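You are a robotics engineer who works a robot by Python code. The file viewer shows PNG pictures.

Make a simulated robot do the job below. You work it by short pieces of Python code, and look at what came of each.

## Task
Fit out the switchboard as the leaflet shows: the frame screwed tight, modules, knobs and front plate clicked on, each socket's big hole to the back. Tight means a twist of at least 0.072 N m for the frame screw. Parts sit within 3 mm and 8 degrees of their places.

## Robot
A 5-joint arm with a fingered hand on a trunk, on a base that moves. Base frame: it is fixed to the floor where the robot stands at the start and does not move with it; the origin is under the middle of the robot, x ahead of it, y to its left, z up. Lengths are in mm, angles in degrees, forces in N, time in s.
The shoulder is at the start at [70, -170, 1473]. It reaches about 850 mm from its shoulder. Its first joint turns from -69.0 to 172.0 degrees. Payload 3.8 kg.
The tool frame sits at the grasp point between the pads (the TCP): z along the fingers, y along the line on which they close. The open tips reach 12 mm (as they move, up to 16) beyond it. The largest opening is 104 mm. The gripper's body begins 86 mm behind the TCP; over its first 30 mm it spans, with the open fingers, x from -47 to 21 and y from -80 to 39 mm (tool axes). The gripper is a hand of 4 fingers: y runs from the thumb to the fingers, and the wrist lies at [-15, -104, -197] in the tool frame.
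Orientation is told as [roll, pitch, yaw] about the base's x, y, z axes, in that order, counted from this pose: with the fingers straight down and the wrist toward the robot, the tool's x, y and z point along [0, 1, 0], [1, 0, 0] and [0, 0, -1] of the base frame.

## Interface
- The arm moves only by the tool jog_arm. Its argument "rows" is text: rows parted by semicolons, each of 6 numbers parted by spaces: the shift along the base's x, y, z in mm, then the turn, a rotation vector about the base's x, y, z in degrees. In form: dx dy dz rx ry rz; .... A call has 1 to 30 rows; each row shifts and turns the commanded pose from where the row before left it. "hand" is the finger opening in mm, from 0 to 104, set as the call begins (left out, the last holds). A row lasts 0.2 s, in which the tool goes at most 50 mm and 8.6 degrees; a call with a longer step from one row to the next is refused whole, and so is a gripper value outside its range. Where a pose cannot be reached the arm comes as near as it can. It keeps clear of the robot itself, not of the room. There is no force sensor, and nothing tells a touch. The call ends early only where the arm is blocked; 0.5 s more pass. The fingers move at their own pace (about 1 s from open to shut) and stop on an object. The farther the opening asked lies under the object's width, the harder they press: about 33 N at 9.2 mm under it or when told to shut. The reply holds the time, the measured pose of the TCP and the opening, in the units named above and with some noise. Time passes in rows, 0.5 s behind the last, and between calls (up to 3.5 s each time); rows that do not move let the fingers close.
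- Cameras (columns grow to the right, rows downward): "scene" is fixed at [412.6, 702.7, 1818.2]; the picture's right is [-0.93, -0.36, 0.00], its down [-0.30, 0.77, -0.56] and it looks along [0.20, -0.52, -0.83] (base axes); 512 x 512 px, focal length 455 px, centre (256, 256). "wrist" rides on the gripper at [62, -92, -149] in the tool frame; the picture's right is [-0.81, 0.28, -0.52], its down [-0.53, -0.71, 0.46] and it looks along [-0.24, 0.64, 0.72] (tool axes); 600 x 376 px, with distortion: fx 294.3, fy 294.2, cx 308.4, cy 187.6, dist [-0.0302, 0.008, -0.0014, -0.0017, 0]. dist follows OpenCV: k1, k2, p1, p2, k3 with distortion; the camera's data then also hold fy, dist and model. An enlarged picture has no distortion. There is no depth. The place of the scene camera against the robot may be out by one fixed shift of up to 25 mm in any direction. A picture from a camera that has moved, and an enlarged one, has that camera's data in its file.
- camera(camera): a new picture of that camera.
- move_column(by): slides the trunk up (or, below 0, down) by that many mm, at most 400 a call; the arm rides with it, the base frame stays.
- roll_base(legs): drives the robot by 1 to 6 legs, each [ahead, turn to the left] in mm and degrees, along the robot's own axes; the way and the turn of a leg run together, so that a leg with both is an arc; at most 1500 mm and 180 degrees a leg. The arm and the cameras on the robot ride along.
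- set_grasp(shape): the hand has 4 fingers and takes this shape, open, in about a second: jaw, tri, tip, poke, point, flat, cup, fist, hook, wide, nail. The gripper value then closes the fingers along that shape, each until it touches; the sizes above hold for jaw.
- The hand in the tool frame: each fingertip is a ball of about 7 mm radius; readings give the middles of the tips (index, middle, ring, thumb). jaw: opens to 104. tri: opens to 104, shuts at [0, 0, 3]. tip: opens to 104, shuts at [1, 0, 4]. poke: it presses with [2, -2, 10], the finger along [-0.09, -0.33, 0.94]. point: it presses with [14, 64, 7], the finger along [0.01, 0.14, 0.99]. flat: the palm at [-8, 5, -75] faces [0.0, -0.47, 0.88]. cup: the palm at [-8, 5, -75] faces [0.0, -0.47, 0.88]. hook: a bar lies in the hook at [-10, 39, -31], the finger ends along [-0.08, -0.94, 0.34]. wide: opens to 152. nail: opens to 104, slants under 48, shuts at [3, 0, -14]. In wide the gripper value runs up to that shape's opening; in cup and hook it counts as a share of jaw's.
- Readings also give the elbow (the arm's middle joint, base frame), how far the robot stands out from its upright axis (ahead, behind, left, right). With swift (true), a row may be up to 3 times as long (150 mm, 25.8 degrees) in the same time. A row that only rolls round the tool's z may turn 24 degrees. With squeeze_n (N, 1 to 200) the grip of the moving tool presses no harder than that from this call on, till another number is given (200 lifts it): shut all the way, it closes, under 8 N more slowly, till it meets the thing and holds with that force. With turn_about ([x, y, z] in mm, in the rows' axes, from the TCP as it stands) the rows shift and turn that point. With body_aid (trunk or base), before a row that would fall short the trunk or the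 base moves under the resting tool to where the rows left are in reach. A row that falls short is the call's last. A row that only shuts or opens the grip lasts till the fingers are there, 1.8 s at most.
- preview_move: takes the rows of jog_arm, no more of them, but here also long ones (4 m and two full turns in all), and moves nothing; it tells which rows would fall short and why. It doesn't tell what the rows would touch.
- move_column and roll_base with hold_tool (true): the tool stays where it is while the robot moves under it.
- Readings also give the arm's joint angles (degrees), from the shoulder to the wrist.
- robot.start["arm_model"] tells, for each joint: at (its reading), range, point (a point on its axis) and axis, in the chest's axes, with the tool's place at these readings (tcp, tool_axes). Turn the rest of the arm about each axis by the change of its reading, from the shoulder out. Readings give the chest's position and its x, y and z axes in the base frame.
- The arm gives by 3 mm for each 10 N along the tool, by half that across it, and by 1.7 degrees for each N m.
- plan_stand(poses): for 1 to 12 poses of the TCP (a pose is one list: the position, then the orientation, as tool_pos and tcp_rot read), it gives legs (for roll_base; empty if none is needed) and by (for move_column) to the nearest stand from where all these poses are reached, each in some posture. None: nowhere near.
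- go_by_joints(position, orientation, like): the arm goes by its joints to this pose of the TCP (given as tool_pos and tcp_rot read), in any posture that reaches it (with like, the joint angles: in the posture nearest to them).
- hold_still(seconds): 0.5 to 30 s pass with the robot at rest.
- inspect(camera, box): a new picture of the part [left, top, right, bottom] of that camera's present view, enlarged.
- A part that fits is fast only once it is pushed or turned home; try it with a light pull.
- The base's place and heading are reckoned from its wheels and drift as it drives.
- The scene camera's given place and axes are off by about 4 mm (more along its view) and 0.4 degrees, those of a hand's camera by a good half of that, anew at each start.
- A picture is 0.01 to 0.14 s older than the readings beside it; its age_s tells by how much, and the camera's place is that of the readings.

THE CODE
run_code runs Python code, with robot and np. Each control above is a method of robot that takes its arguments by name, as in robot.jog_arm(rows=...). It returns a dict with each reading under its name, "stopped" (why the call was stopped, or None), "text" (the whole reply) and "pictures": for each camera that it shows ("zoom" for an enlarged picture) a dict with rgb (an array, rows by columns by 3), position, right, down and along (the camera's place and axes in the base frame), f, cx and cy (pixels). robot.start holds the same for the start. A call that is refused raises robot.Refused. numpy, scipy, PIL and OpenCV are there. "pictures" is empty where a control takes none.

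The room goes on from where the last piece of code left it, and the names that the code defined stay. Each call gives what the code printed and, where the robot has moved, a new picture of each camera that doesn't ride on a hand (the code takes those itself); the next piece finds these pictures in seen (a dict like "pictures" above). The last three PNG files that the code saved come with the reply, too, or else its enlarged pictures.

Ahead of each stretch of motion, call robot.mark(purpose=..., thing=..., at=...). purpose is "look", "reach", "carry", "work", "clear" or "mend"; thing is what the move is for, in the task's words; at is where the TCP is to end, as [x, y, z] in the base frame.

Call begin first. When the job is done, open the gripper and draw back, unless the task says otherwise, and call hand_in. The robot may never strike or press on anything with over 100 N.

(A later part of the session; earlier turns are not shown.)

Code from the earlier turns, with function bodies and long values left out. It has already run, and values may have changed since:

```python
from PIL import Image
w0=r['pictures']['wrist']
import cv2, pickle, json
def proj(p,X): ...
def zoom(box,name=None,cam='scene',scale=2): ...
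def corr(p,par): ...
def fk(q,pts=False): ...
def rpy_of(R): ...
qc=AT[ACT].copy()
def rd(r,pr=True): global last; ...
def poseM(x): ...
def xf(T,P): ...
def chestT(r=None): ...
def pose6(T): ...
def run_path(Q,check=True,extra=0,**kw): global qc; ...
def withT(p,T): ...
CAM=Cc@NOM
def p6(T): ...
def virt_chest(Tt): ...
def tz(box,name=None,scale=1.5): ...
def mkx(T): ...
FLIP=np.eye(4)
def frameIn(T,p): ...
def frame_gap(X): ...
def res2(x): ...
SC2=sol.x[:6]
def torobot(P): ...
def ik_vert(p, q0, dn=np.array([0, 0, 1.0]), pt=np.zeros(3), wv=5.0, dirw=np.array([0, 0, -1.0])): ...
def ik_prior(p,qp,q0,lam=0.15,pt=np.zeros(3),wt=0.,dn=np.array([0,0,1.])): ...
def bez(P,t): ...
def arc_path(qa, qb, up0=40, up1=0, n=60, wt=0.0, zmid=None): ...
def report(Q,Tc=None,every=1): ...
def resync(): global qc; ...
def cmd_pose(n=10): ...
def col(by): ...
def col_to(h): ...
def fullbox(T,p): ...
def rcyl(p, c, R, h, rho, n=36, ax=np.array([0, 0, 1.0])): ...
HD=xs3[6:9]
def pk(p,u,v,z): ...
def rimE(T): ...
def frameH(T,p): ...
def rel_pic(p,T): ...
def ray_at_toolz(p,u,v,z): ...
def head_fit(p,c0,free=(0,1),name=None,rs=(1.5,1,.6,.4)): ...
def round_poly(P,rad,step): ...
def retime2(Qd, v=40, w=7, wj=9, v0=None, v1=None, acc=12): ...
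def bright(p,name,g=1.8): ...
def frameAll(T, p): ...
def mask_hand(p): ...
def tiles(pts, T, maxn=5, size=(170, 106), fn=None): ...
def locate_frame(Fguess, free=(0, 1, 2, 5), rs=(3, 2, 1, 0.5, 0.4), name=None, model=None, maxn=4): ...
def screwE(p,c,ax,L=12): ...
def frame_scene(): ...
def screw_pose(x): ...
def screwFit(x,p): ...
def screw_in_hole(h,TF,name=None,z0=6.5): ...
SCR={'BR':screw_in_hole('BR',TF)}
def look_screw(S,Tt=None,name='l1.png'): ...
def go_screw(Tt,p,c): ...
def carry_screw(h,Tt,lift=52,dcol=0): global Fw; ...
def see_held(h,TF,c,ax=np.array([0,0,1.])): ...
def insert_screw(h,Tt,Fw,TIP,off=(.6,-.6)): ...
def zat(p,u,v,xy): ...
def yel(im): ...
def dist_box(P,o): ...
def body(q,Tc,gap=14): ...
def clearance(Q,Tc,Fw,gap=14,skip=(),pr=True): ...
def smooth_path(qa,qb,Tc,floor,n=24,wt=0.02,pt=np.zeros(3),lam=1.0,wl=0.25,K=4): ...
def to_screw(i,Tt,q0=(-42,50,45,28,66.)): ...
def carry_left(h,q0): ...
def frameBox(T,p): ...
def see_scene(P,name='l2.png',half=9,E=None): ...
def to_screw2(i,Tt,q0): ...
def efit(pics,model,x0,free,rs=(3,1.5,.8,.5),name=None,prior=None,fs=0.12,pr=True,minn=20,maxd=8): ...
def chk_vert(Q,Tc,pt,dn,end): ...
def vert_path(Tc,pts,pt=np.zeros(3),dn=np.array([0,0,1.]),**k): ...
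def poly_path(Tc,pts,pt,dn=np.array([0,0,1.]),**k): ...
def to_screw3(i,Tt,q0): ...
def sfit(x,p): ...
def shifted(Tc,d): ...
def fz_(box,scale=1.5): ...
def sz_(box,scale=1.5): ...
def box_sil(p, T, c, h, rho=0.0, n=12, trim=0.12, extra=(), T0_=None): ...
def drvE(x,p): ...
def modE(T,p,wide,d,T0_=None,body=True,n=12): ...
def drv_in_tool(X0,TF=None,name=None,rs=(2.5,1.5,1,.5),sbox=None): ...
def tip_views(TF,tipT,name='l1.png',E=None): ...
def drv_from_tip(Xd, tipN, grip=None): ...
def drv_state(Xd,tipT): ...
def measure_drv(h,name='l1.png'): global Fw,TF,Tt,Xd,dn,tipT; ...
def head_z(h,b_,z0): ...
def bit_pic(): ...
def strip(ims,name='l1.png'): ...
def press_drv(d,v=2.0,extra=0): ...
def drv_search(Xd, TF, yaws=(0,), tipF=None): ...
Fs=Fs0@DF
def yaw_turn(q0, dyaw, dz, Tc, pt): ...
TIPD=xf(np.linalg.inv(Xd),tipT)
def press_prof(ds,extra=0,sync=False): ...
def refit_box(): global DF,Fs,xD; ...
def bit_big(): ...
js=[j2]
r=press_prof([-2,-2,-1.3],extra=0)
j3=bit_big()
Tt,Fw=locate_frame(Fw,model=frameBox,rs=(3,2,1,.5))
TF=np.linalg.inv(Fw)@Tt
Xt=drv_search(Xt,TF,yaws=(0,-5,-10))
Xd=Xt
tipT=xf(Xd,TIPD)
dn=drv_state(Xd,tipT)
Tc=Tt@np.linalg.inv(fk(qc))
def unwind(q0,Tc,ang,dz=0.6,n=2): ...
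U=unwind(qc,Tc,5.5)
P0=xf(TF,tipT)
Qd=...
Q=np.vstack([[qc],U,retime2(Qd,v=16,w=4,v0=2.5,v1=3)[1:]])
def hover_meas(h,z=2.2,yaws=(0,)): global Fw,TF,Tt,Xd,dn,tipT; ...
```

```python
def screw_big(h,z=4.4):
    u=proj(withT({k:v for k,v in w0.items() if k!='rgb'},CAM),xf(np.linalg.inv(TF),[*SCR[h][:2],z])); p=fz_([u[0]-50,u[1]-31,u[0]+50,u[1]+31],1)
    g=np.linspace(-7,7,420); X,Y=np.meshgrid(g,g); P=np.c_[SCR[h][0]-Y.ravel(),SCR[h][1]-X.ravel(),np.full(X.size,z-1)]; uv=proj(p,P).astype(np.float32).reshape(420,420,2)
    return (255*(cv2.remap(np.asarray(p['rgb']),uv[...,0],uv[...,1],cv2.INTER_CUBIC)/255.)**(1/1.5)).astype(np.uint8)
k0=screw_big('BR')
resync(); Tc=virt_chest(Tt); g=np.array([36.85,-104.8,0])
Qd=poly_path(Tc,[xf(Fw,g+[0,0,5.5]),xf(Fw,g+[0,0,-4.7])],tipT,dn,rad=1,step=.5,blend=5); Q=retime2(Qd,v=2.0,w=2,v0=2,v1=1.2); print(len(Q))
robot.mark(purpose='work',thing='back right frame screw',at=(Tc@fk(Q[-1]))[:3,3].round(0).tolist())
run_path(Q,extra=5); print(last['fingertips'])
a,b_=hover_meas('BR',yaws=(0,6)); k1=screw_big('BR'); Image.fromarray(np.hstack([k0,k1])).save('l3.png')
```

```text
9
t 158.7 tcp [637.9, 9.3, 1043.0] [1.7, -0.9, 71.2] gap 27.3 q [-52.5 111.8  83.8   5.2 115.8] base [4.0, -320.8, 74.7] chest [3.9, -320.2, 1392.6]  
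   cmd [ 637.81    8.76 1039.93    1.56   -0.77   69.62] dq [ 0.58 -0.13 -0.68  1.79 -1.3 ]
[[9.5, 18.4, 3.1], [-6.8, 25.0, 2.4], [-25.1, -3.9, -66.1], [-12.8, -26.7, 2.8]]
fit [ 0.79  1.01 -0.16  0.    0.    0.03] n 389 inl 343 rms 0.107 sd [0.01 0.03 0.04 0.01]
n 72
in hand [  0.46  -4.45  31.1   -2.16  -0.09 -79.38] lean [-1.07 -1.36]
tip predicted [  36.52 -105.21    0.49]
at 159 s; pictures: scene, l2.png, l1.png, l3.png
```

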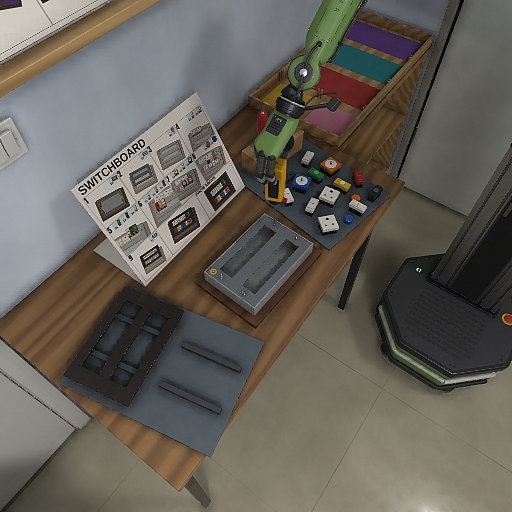

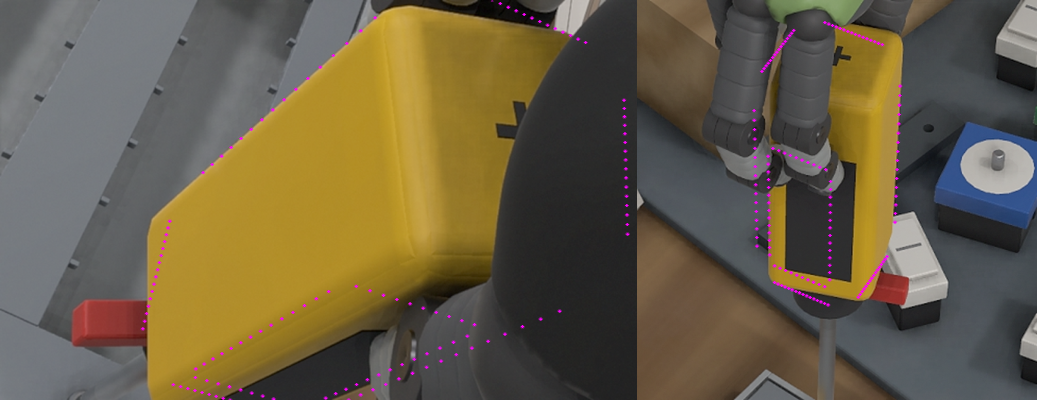

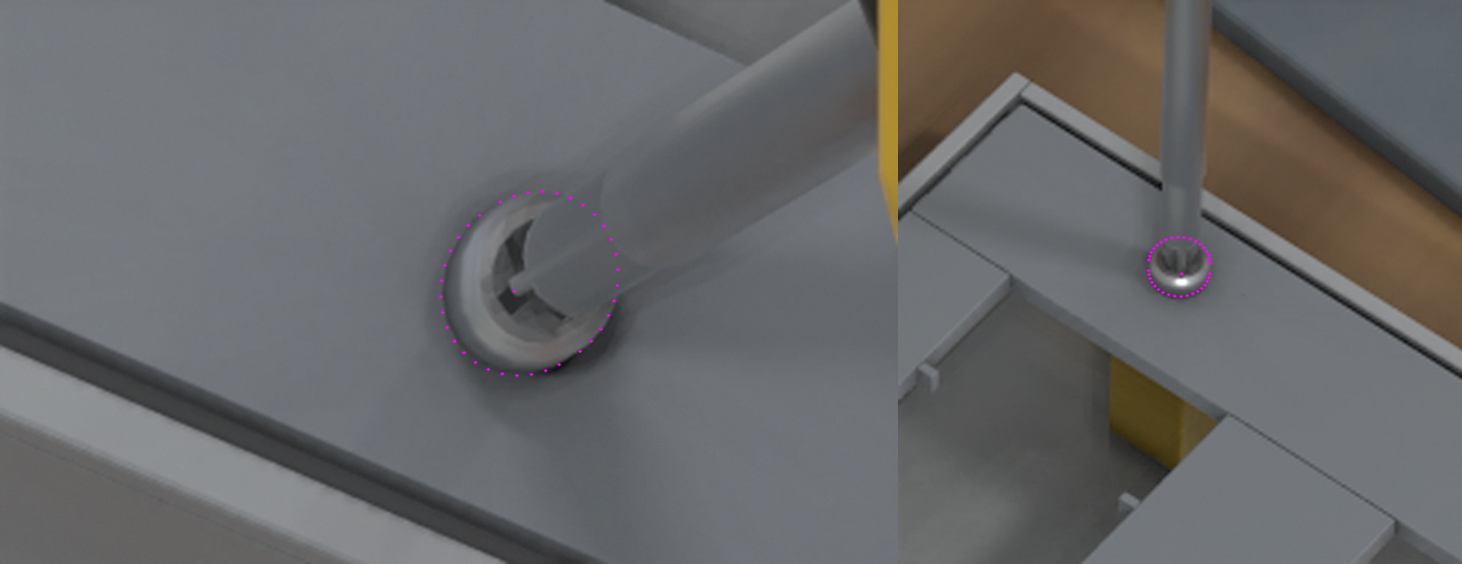

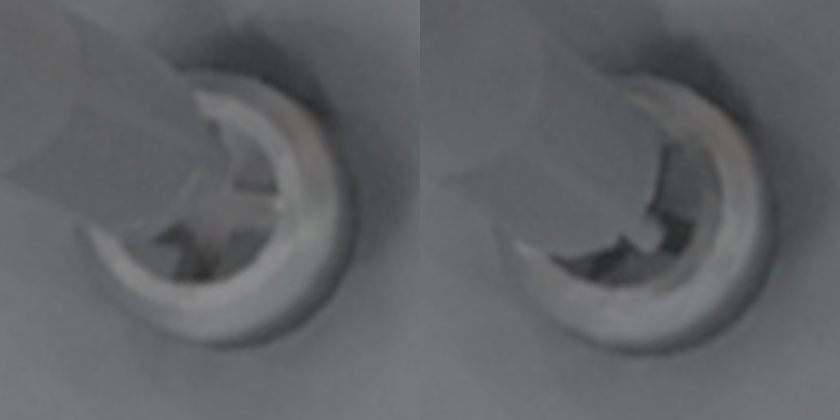

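```python
Xt=drv_search(Xd,TF,yaws=(10,16,22),tipF=np.array([36.8,-104.9,0.9])); print(p6(FLIP@Xt),xf(TF@Xt,TIPD))
Xd=Xt; tipT=xf(Xd,TIPD); dn=drv_state(Xd,tipT)
tz([230,150,420,320],'l1.png',1.6)
u=proj(corr(robot.start['pictures']['scene'],SC2),xf(Fs@TF,[0,0,0])); zoom([u[0]-22,u[1]-22,u[0]+22,u[1]+22],'l3.png',scale=1.5)
Tc=Tt@np.linalg.inv(fk(qc))
for dy in (5,10,15,20,25): print(dy,*[v.round(1) for v in yaw_turn(qc,dy,5.5,Tc,tipT)])
```

```text
n 152
[ -3.56  -3.53  31.59  -1.32  -0.2  -64.33] [  36.74 -105.4     0.87]
5 [-51.7 111.   83.6   7.2 112. ] [-0.  -0.   0.   0.1 -0.5 -0. ]
10 [-50.2 109.2  84.9   8.  105.3] [-0.  -0.1  0.1  1.  -2.2 -0.1]
15 [-48.7 107.2  85.4   9.8  98.7] [-0.1 -0.1  0.1  2.  -3.6 -0.1]
20 [-47.7 105.7  85.4  12.2  92.7] [-0.1 -0.1  0.1  3.1 -4.7 -0.2]
25 [-47.2 104.8  85.1  14.8  87.2] [-0.1 -0.2  0.2  3.9 -5.7 -0.2]
at 159 s; pictures: l2.png, l1.png, l3.png
```

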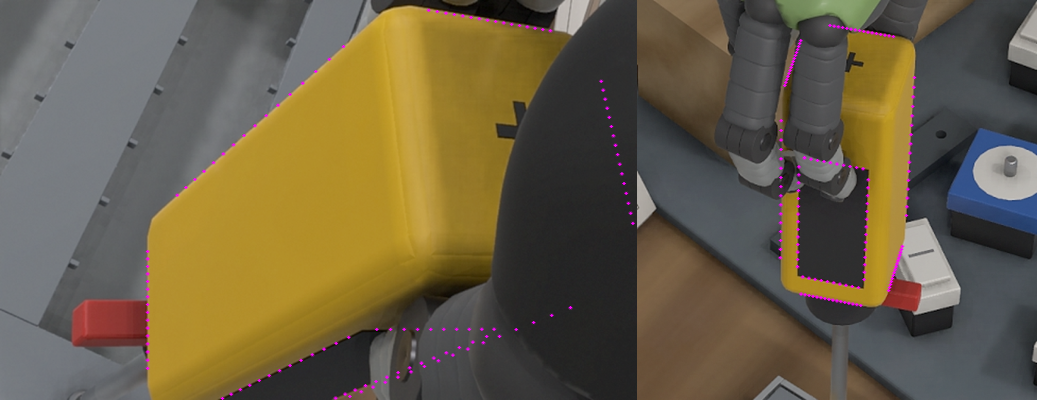

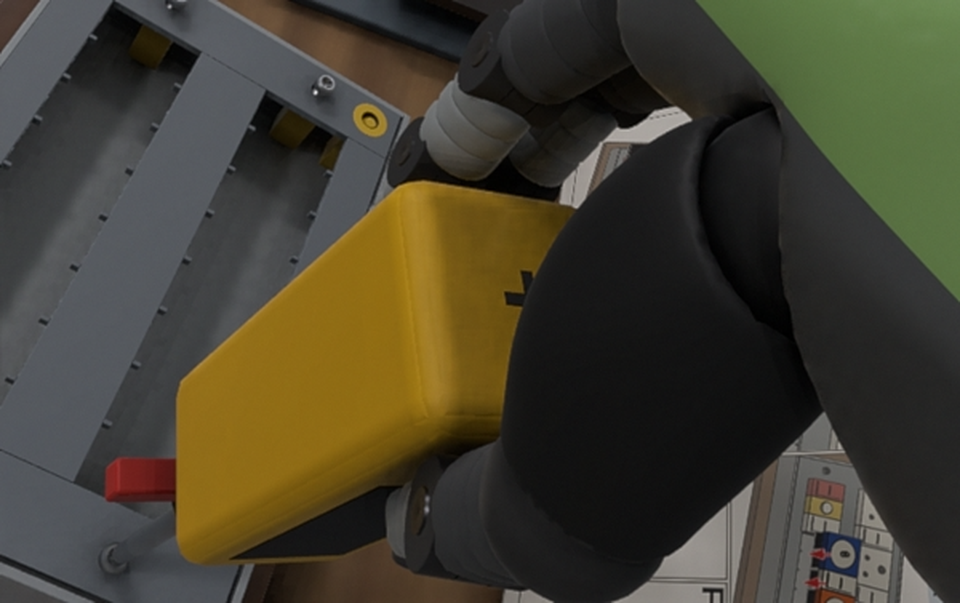

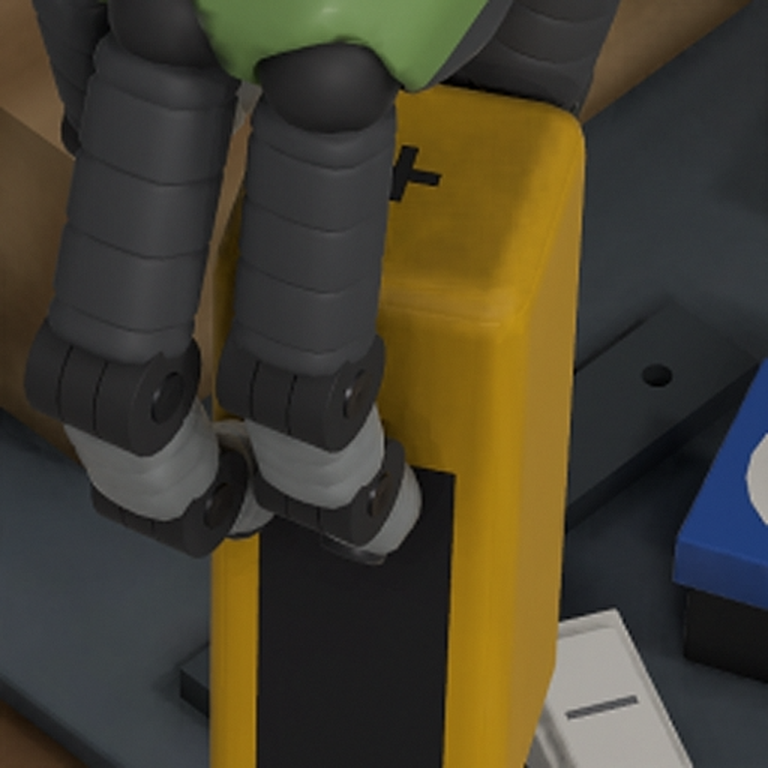

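```python
U=[yaw_turn(qc,a_,z_,Tc,tipT)[0] for a_,z_ in ((1.3,2),(2.6,4),(4.5,5.2),(7,5.5),(9.5,5.6),(11,5.7))]
run_path(np.vstack([[qc],U])); print(last['fingertips'])
a,b_=hover_meas('BR',yaws=(0,-6,-12,-18)); k2=screw_big('BR'); Image.fromarray(np.hstack([k1,k2])).save('l1.png')
```

```text
t 160.3 tcp [628.4, 5.5, 1045.0] [-0.6, -2.1, 80.4] gap 28.7 q [-49.9 108.9  85.    8.2 104.4] base [4.0, -320.8, 74.7] chest [3.9, -319.9, 1392.4]  
   cmd [ 628.27    5.54 1044.59   -0.65   -2.16   80.68] dq [-0.03  0.07  0.07 -0.16  0.4 ]
[[6.8, 23.1, 4.3], [-9.3, 20.5, 3.2], [-25.1, -3.9, -66.1], [10.3, -26.8, 3.5]]
fit [ 0.28 -0.47 -0.29  0.    0.   -0.08] n 302 inl 247 rms 0.112 sd [0.01 0.04 0.05 0.01]
n 69
in hand [ -4.32   5.38  31.96   0.31  -0.   -85.41] lean [0.21 2.24]
tip predicted [  23.91 -104.1     3.08]
at 160 s; pictures: scene, l2.png, l1.png
```

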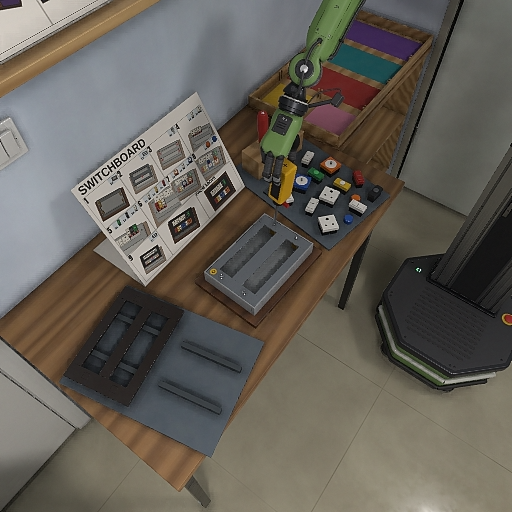

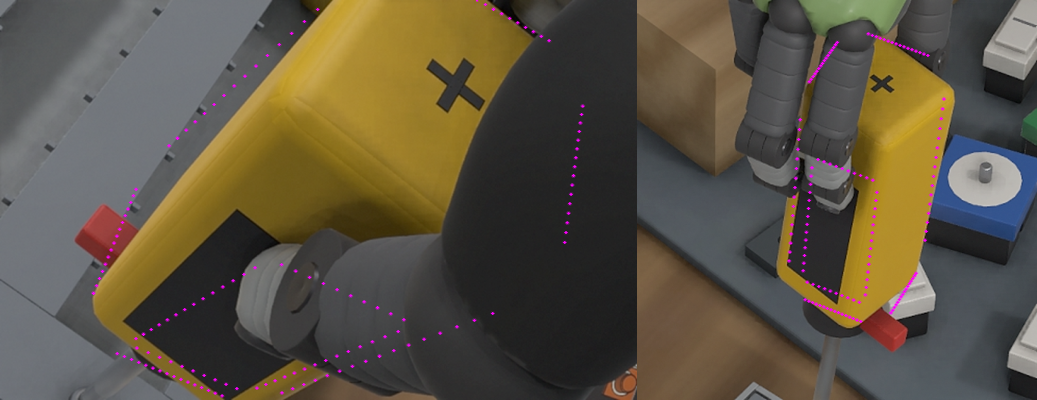

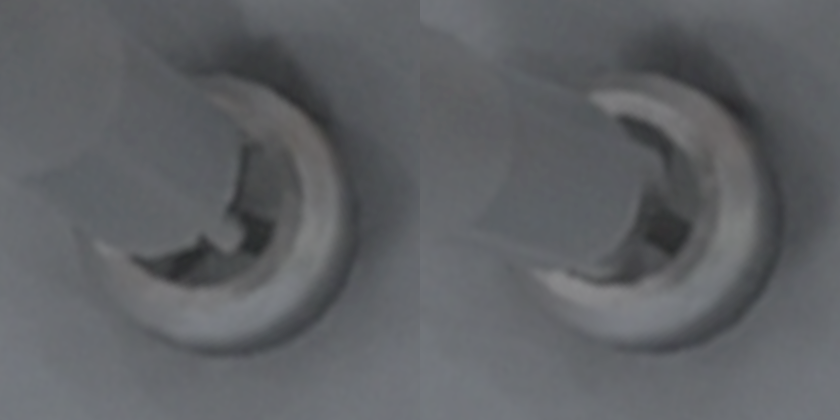

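```python
Xd=drv_search(Xt,TF,yaws=(-34,-40,-46,-52),tipF=np.array([36.8,-104.9,1.5])); tipT=xf(Xd,TIPD); dn=drv_state(Xd,tipT); print(p6(FLIP@Xd),xf(TF,tipT),np.degrees(np.arcsin((TF[:3,:3]@dn)[:2])))
tip_views(TF,tipT,E=lambda p:rcyl(p,[*SCR['BR'][:2],2.2],*HD)); refit_box()
tz([200,150,420,320],'l3.png',1.6)
```

```text
n 192
[  -2.64    9.01   30.08    0.31   -4.3  -101.51] [  36.73 -103.89    1.88] [4.56 1.97]
tip predicted [  36.73 -103.89    1.88]
fit [-7.32 -4.88  0.    0.    0.   -3.04] n 365 inl 355 rms 0.105 sd [0.01 0.02 0.01]
at 160 s; pictures: l2.png, l1.png, l3.png
```

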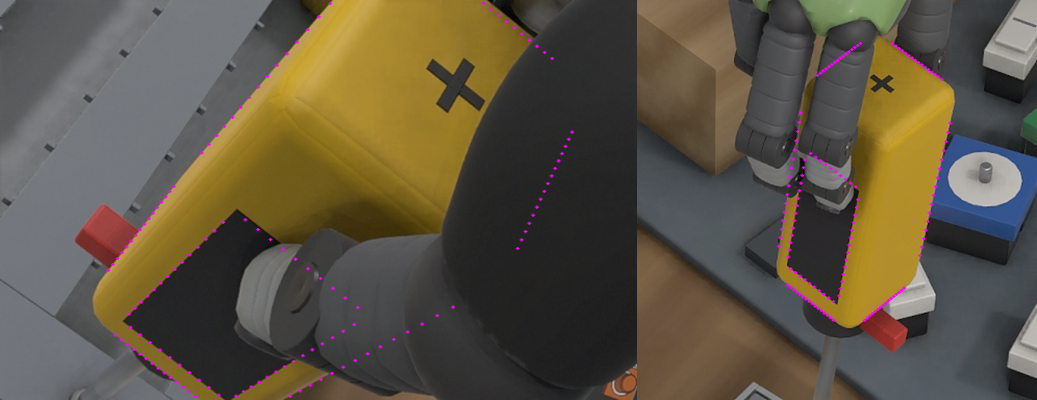

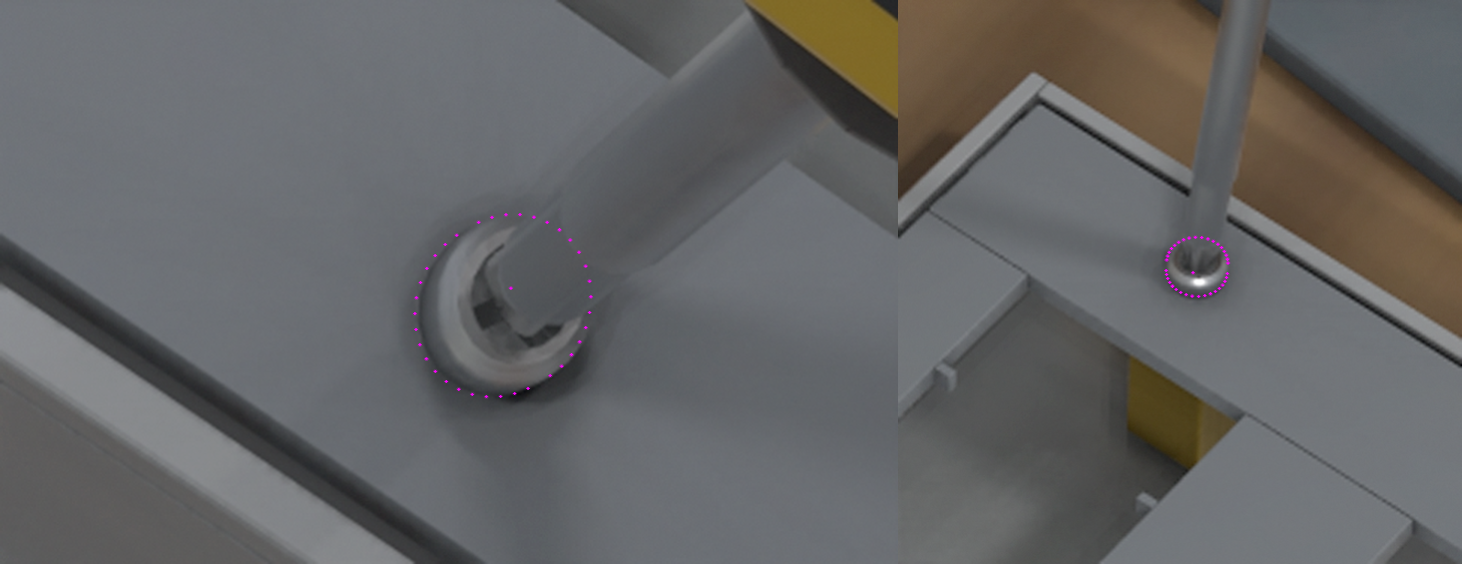

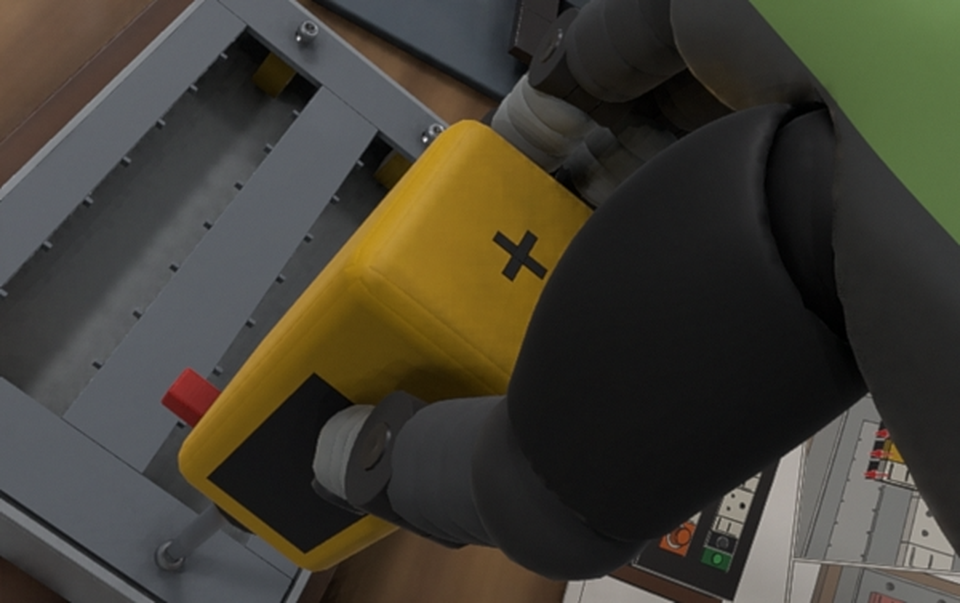

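```python
resync(); Tc=virt_chest(Tt); P0=xf(TF,tipT)
dn_mid=np.array([-0.045,-0.015,1.]); dn_mid/=np.linalg.norm(dn_mid); print(dn)
Qd=poly_path(Tc,[xf(Fw,[P0[0],P0[1],20])],tipT,dn_mid,rad=4,step=1,blend=18); Q=retime2(Qd,v=6,w=2,v0=2.5,v1=3)
for q in Q: T=np.linalg.inv(Fw)@Tc@fk(q); print(q.round(1),xf(T,tipT).round(1),rpy_of((Tc@fk(q))[:3,:3]).round(1))
robot.mark(purpose='carry',thing='power driver to the back left frame screw',at=(Tc@fk(Q[-1]))[:3,3].round(0).tolist())
run_path(Q); print(last['fingertips']); refit_box()
a,b_=hover_meas('BR',yaws=(0,8,16))
```

```text
[-0.07 -0.01  1.  ]
[-49.9 108.9  85.    8.2 104.4] [  36.7 -103.9    1.9] [-0.4 -2.2 80.5]
[-49.9 109.1  84.1   9.8 104.4] [  36.7 -103.9    4.2] [-0.  -2.  81.1]
[-49.9 109.6  82.7  12.3 104.5] [  36.7 -103.9    8. ] [ 0.6 -1.7 81.9]
[-50.  110.1  81.   15.  105. ] [  36.7 -103.9   12.8] [ 1.4 -1.3 82.6]
[-50.  110.5  79.6  17.3 105.7] [  36.7 -103.9   17.2] [ 2.1 -1.  82.9]
[-50.  110.8  78.8  18.6 106.1] [  36.7 -103.9   20. ] [ 2.6 -0.9 83. ]
t 161.7 tcp [639.1, 7.8, 1062.7] [2.5, -0.6, 83.2] gap 26.4 q [-50.2 111.   78.7  18.7 105.9] base [4.0, -320.8, 74.7] chest [5.9, -320.3, 1393.1]  
   cmd [ 640.21    8.18 1063.31    2.48   -0.8    82.93] dq [-0.17  0.18 -0.06  0.12 -0.2 ]
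[[8.7, 21.1, 4.6], [-8.7, 24.6, 4.3], [-25.1, -3.9, -66.1], [-4.1, -28.6, 2.5]]
fit [-7.31 -4.88  0.    0.    0.   -3.03] n 364 inl 357 rms 0.112 sd [0.01 0.02 0.01]
fit [ 1.51 -1.16  0.38  0.    0.   -0.01] n 327 inl 267 rms 0.108 sd [0.01 0.04 0.05 0.01]
n 155
in hand [ -2.77   2.14  29.91  -1.09  -2.97 -81.09] lean [ 0.93 -0.2 ]
tip predicted [  40.17 -104.8    18.38]
at 162 s; pictures: scene, l2.png, l1.png
```

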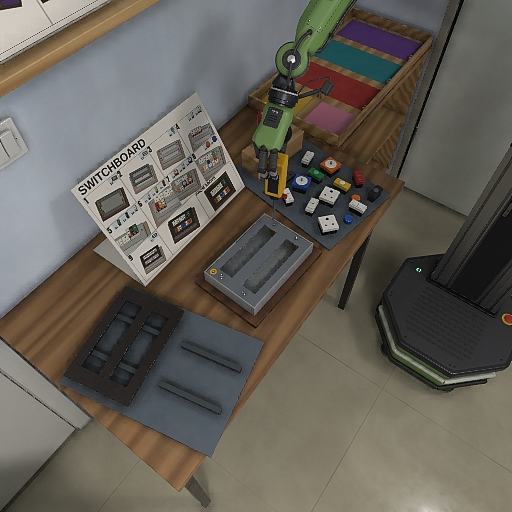

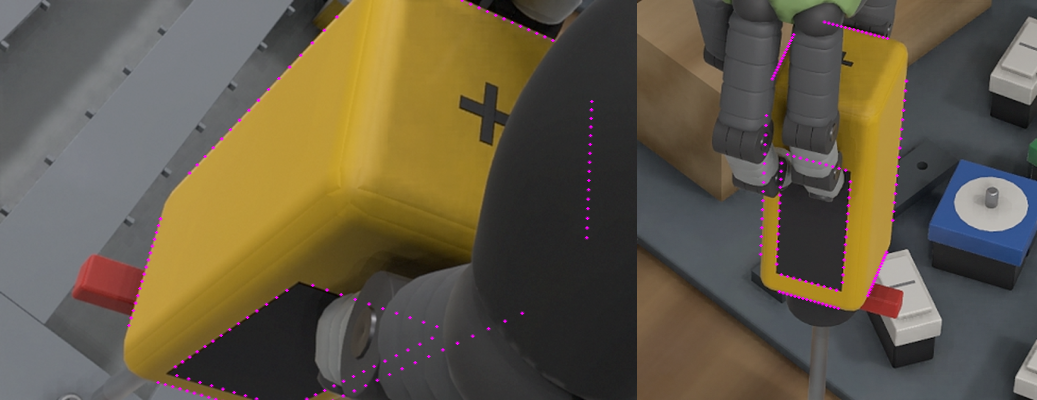

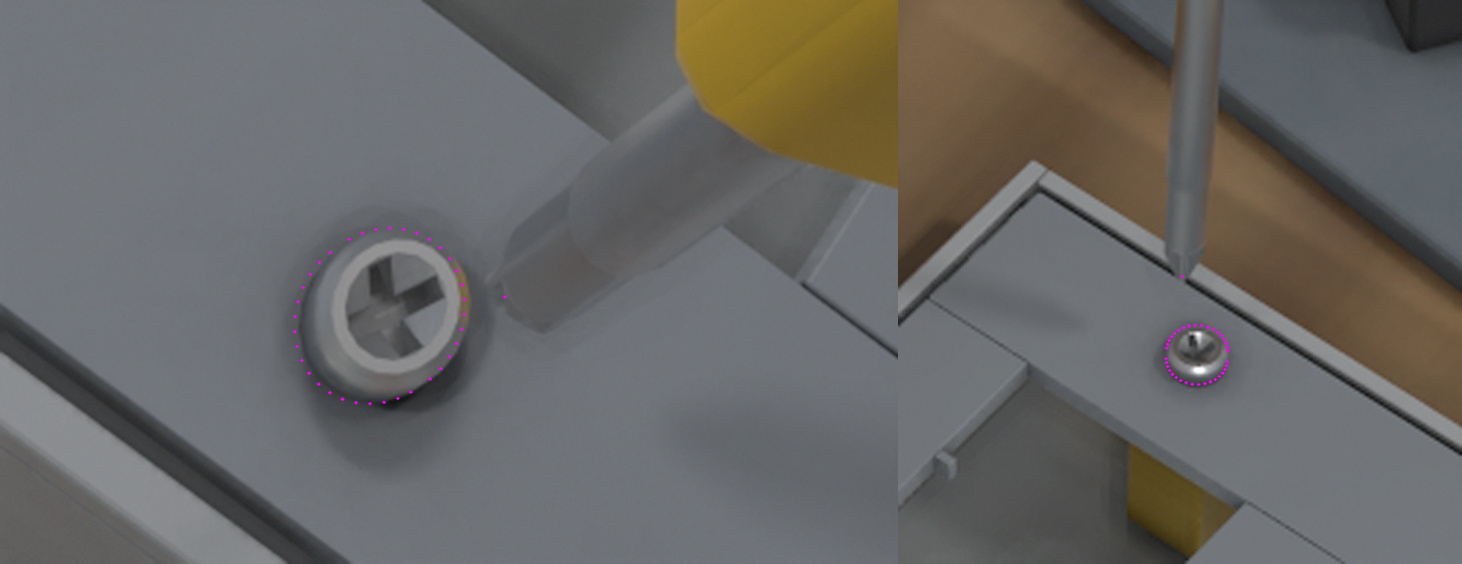

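```python
k3=screw_big('BR'); kF=screw_big('FR')
ims=[]
for k in (k0,k1,k2,k3,kF):
    g=cv2.cvtColor(k,cv2.COLOR_RGB2GRAY).astype(float); g=np.clip((g-60)/(170-60),0,1); ims.append((255*g).astype(np.uint8))
Image.fromarray(np.hstack(ims)).save('l1.png')
```

```text
at 162 s; pictures: none, as the robot has not moved
```

View l1.png

```text
The path l1.png is not an absolute path, it should start with `/`. Maybe you meant /l1.png?
```

```python
Image.fromarray(np.hstack(ims)).convert('RGB').save('cmp.png')
```

```text
at 162 s; pictures: none, as the robot has not moved
```

```python
Image.fromarray(np.hstack(ims)).convert('RGB').resize((1750,350)).save('l1.png')
```

```text
at 162 s; pictures: l1.png
```

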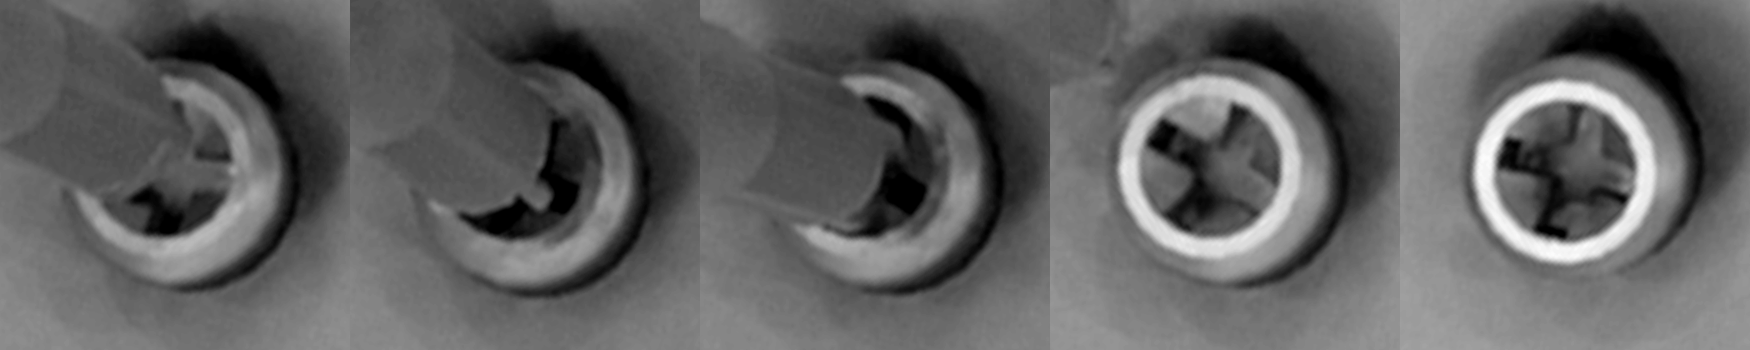

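```python
hd=chestT()[:3,0]; dW=xf(Fw,[*SCR['BL'][:2],18])-xf(Tt,tipT); d=float(dW@hd); print(d,dW-d*hd)
robot.mark(purpose='carry',thing='power driver to the back left frame screw',at=(Tt[:3,3]+d*hd).round(0).tolist())
rd(robot.roll_base(legs=[[round(d,1),0]]))
for _ in range(3): robot.camera(camera='wrist')
a,b_=hover_meas('BL',z=5.55,yaws=(0,))
```

```text
207.882091547745 [ 4.17 -1.12  0.41]
t 163.9 tcp [692.6, 207.3, 1063.2] [2.3, -0.7, 83.1] gap 27.5 q [-50.2 110.9  78.7  18.6 105.9] base [59.9, -116.5, 74.9] chest [57.1, -120.4, 1395.1]  
fit [-0.3   1.59 -0.78  0.    0.   -0.14] n 329 inl 309 rms 0.125 sd [0.03 0.03 0.09 0.02]
n 160
in hand [ -3.27   4.7   29.56  -0.35  -2.93 -87.32] lean [0.68 0.28]
tip predicted [ 30.16 102.01  17.72]
at 164 s; pictures: scene, l2.png, l1.png
```

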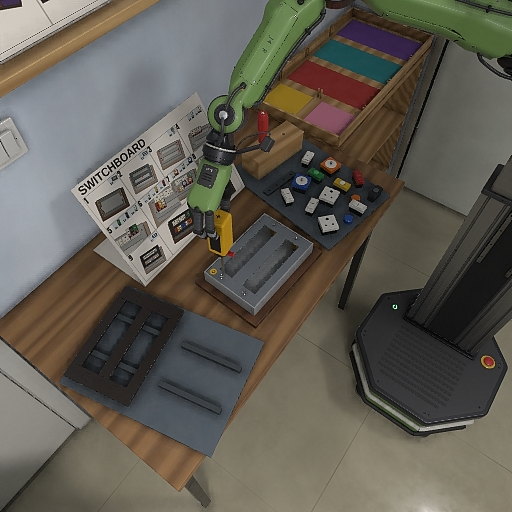

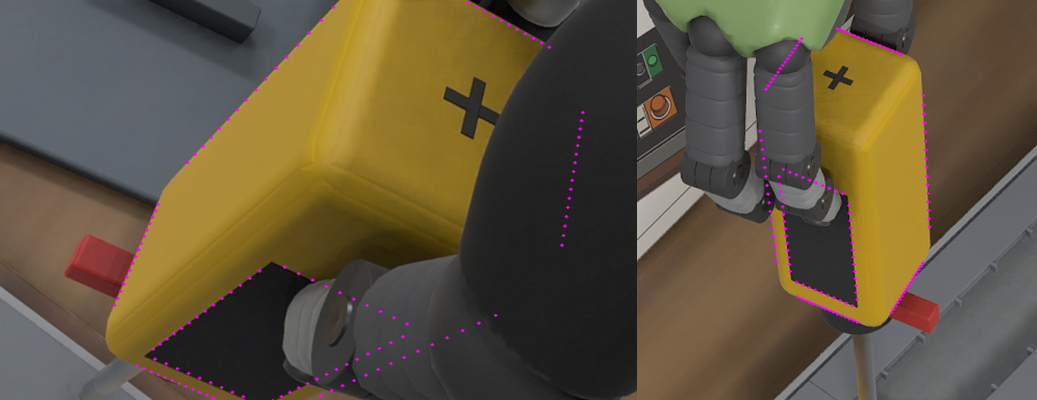

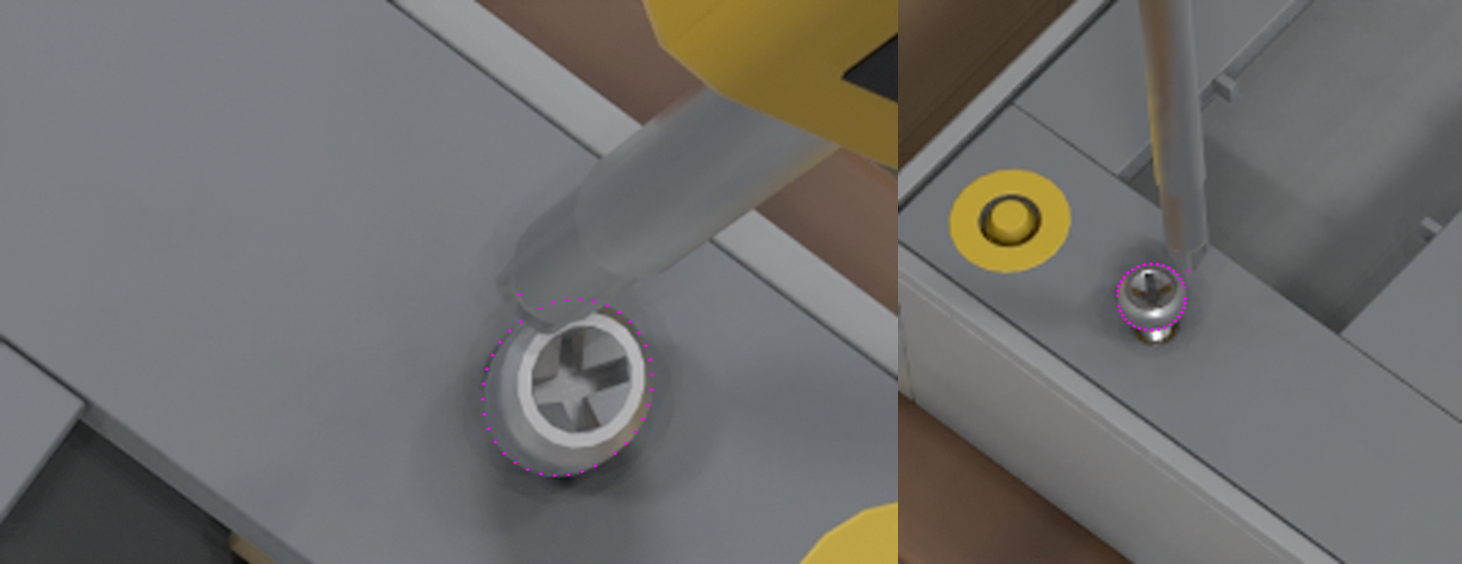

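```python
resync(); Tc=virt_chest(Tt); g=np.array([36.95,103.3,0])
Qd=poly_path(Tc,[xf(Fw,g+[0,0,14]),xf(Fw,g+[0,0,10])],tipT,dn,rad=3,step=.5,blend=8); Q=retime2(Qd,v=4,w=2,v0=3,v1=2); print(len(Q))
run_path(Q); a,b_=hover_meas('BL',z=5.55,yaws=(0,))
```

```text
6
t 165.3 tcp [702.2, 205.8, 1056.0] [2.7, -0.1, 74.9] gap 27.7 q [-51.9 111.5  79.6  12.7 112.9] base [59.9, -116.6, 74.9] chest [58.3, -118.0, 1394.5]  
   cmd [ 702.8   207.93 1055.99    2.84   -0.25   74.8 ] dq [-0.1  -0.    0.31 -0.45 -0.3 ]
fit [-1.47 -0.23 -0.7   0.    0.    0.1 ] n 296 inl 290 rms 0.133 sd [0.03 0.04 0.11 0.02]
n 161
in hand [ -3.95   4.32  29.66  -0.03  -3.08 -88.29] lean [ 0.57 -0.  ]
tip predicted [ 38.27 103.52  10.27]
at 165 s; pictures: scene, l2.png, l1.png
```

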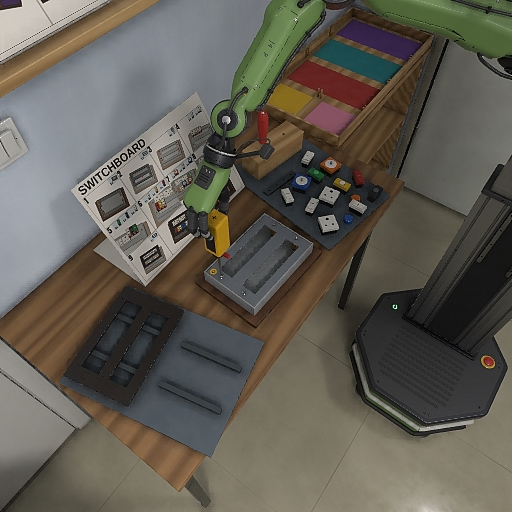

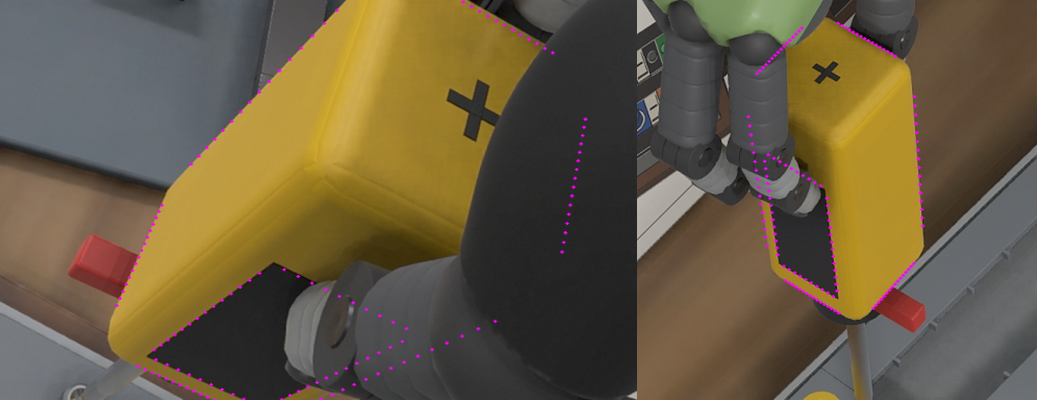

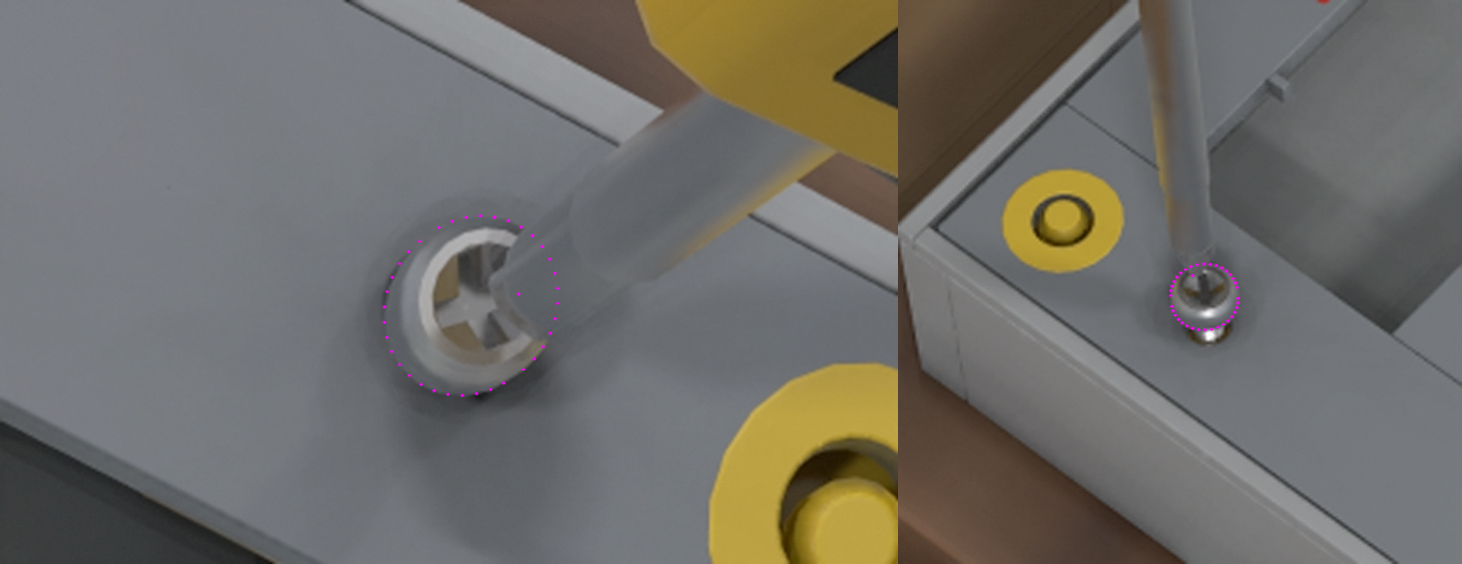

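```python
def drive(h,g,zs,extra=4):
    resync(); Tc=virt_chest(Tt); Ti=np.linalg.inv(Tc); P0=xf(TF,tipT); d0=fk(qc)[:3,:3]@dn; dw=Ti[:3,:3]@[0,0,-1.]; Q=[qc.copy()]
    for k,z in enumerate(zs):
        b=min(1,(k+1)/2); d=d0*(1-b)+dw*b; p=np.r_[P0[:2]*(1-b)+np.array(g)*b,z]
        q,e=ik_vert(xf(Ti,xf(Fw,p)),Q[-1],dn,tipT,dirw=d/np.linalg.norm(d)); Q.append(q); assert np.abs(e).max()<.3
    robot.mark(purpose='work',thing={'BL':'back left','FL':'front left'}[h]+' frame screw',at=(Tc@fk(Q[-1]))[:3,3].round(0).tolist())
    run_path(Q,extra=extra); print(last['fingertips'])
ZS=np.r_[9,7.5,5.5,3.5,2,np.linspace(1.3,-4.5,10)]
drive('BL',[37.2,103.2],ZS)
Xd_un=Xd.copy()
def stall_meas(h):
    global Tt,Fw,TF,Xd,tipT,dn
    Tt,Fw=locate_frame(Fw,model=frameBox,rs=(4,3,2,1,.5)); TF=np.linalg.inv(Fw)@Tt
    Xd=drv_search(Xd_un,TF,yaws=(0,8,16,24,32),tipF=np.r_[SCR[h][:2],1.2]); tipT=xf(Xd,TIPD); dn=drv_state(Xd,tipT); print('in hand',p6(FLIP@Xd),'lean',np.degrees(np.arcsin((TF[:3,:3]@dn)[:2])),pose6(Tt))
    return tip_views(TF,tipT,E=lambda p:rcyl(p,[*SCR[h][:2],2.2],*HD))
m0=screw_big('BL'); a,b_=stall_meas('BL'); m1=screw_big('BL')
```

```text
t 169.2 tcp [703.2, 208.9, 1045.7] [3.2, -0.2, 65.5] gap 29.2 q [-54.1 113.2  81.5   5.2 122.6] base [59.9, -116.6, 74.9] chest [55.1, -119.2, 1394.5]  
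   cmd [ 700.1   206.47 1041.51    2.85   -0.16   65.38] dq [ 0.26  0.56 -0.96  1.29  0.68]
[[8.4, 22.0, 3.5], [-8.9, 23.3, 2.5], [-25.1, -3.9, -66.1], [-1.3, -27.6, 2.7]]
fit [-0.43 -1.09  0.77  0.    0.   -0.41] n 270 inl 262 rms 0.123 sd [0.03 0.04 0.14 0.02]
n 96
in hand [  2.86   3.62  36.03  -5.25  -2.21 -59.97] lean [ 1.14 -3.46] [ 700.53  208.02 1043.7     3.25   -0.4    65.95]
tip predicted [40.46 98.75  6.36]
at 171 s; pictures: scene, l2.png, l1.png
```

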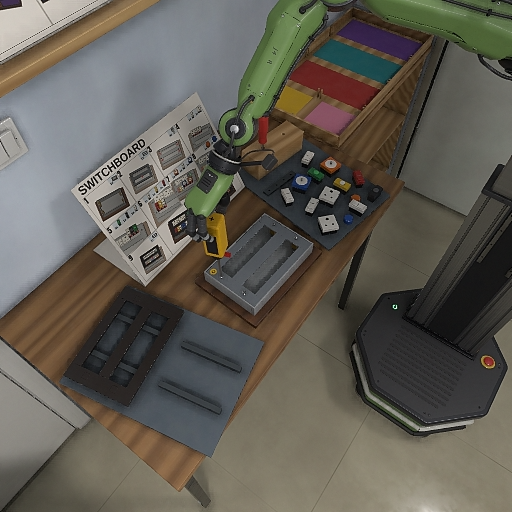

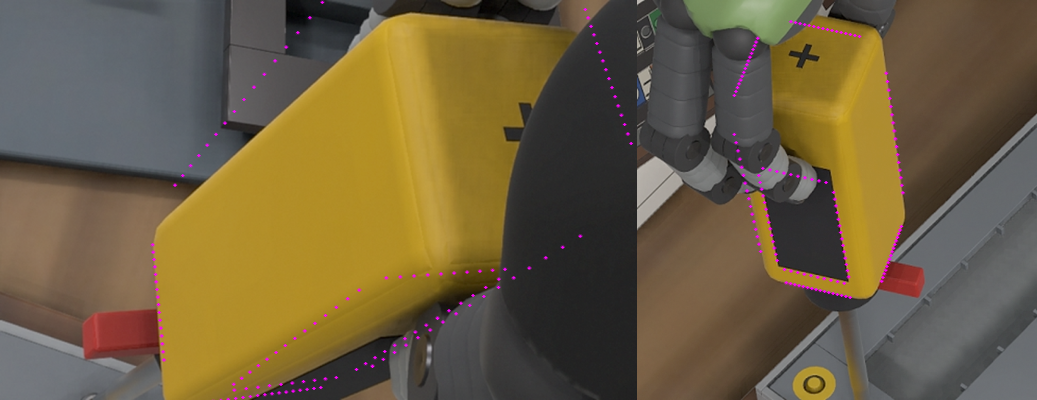

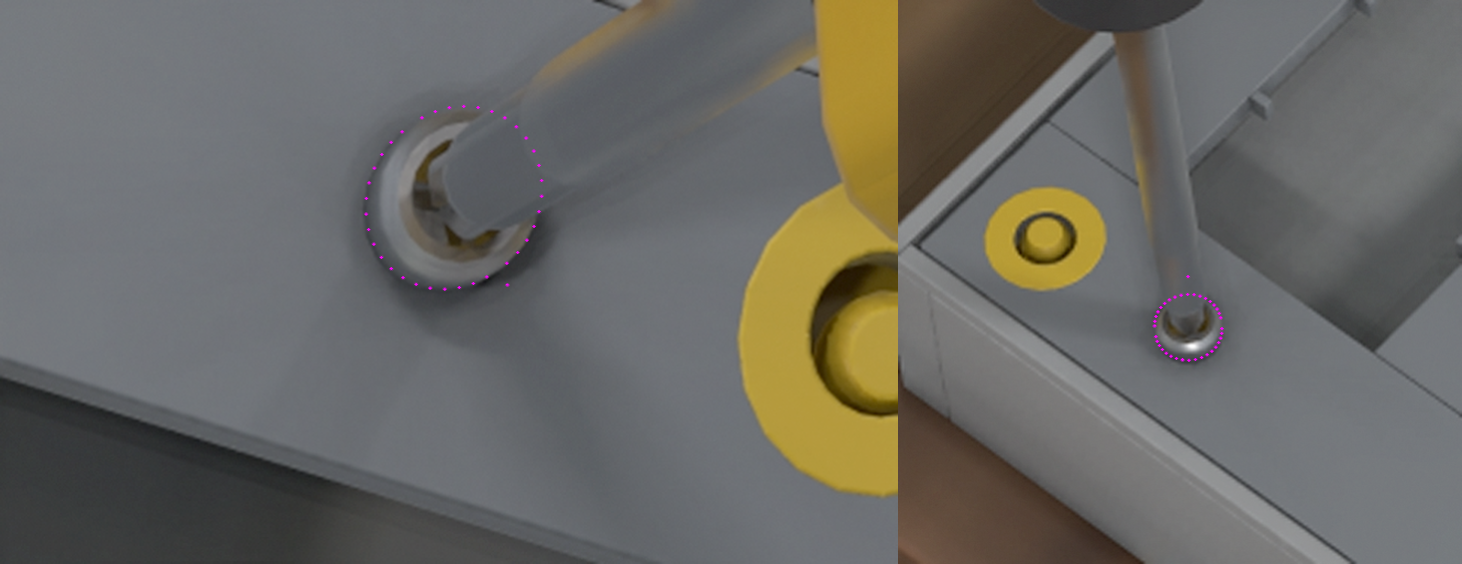

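```python
Xd_un2=Xd_un.copy(); Xd_un=Xt@poseM([0,0,0,0,0,-16])
a,b_=stall_meas('BL'); m2=screw_big('BL'); Xd_un=Xd_un2
def cmp(L,name='l3.png'):
    ims=[(255*np.clip((cv2.cvtColor(k,cv2.COLOR_RGB2GRAY).astype(float)-60)/110,0,1)).astype(np.uint8) for k in L]
    Image.fromarray(np.hstack(ims)).convert('RGB').resize((350*len(L),350)).save(name)
cmp([m1,m2]); print(robot.preview_move(rows='0 0 0 0 0 0')['text'])
```

```text
fit [ 0.46 -0.04  0.81  0.    0.    0.39] n 255 inl 245 rms 0.120 sd [0.03 0.03 0.09 0.02]
n 83
in hand [ -2.79   1.09  33.85  -1.47  -0.49 -44.47] lean [-1.74 -0.16] [ 700.53  207.63 1044.12    3.36   -0.6    66.35]
tip predicted [ 31.64 104.82   3.28]
every row is in reach
fingertips at the last pose, as now bent (base frame): [[702.0, 227.0, 1038.0], [719.0, 228.0, 1037.0], [727.0, 191.0, 1105.0], [706.0, 176.0, 1039.0]]
at 171 s; pictures: scene, l2.png, l1.png, l3.png
```

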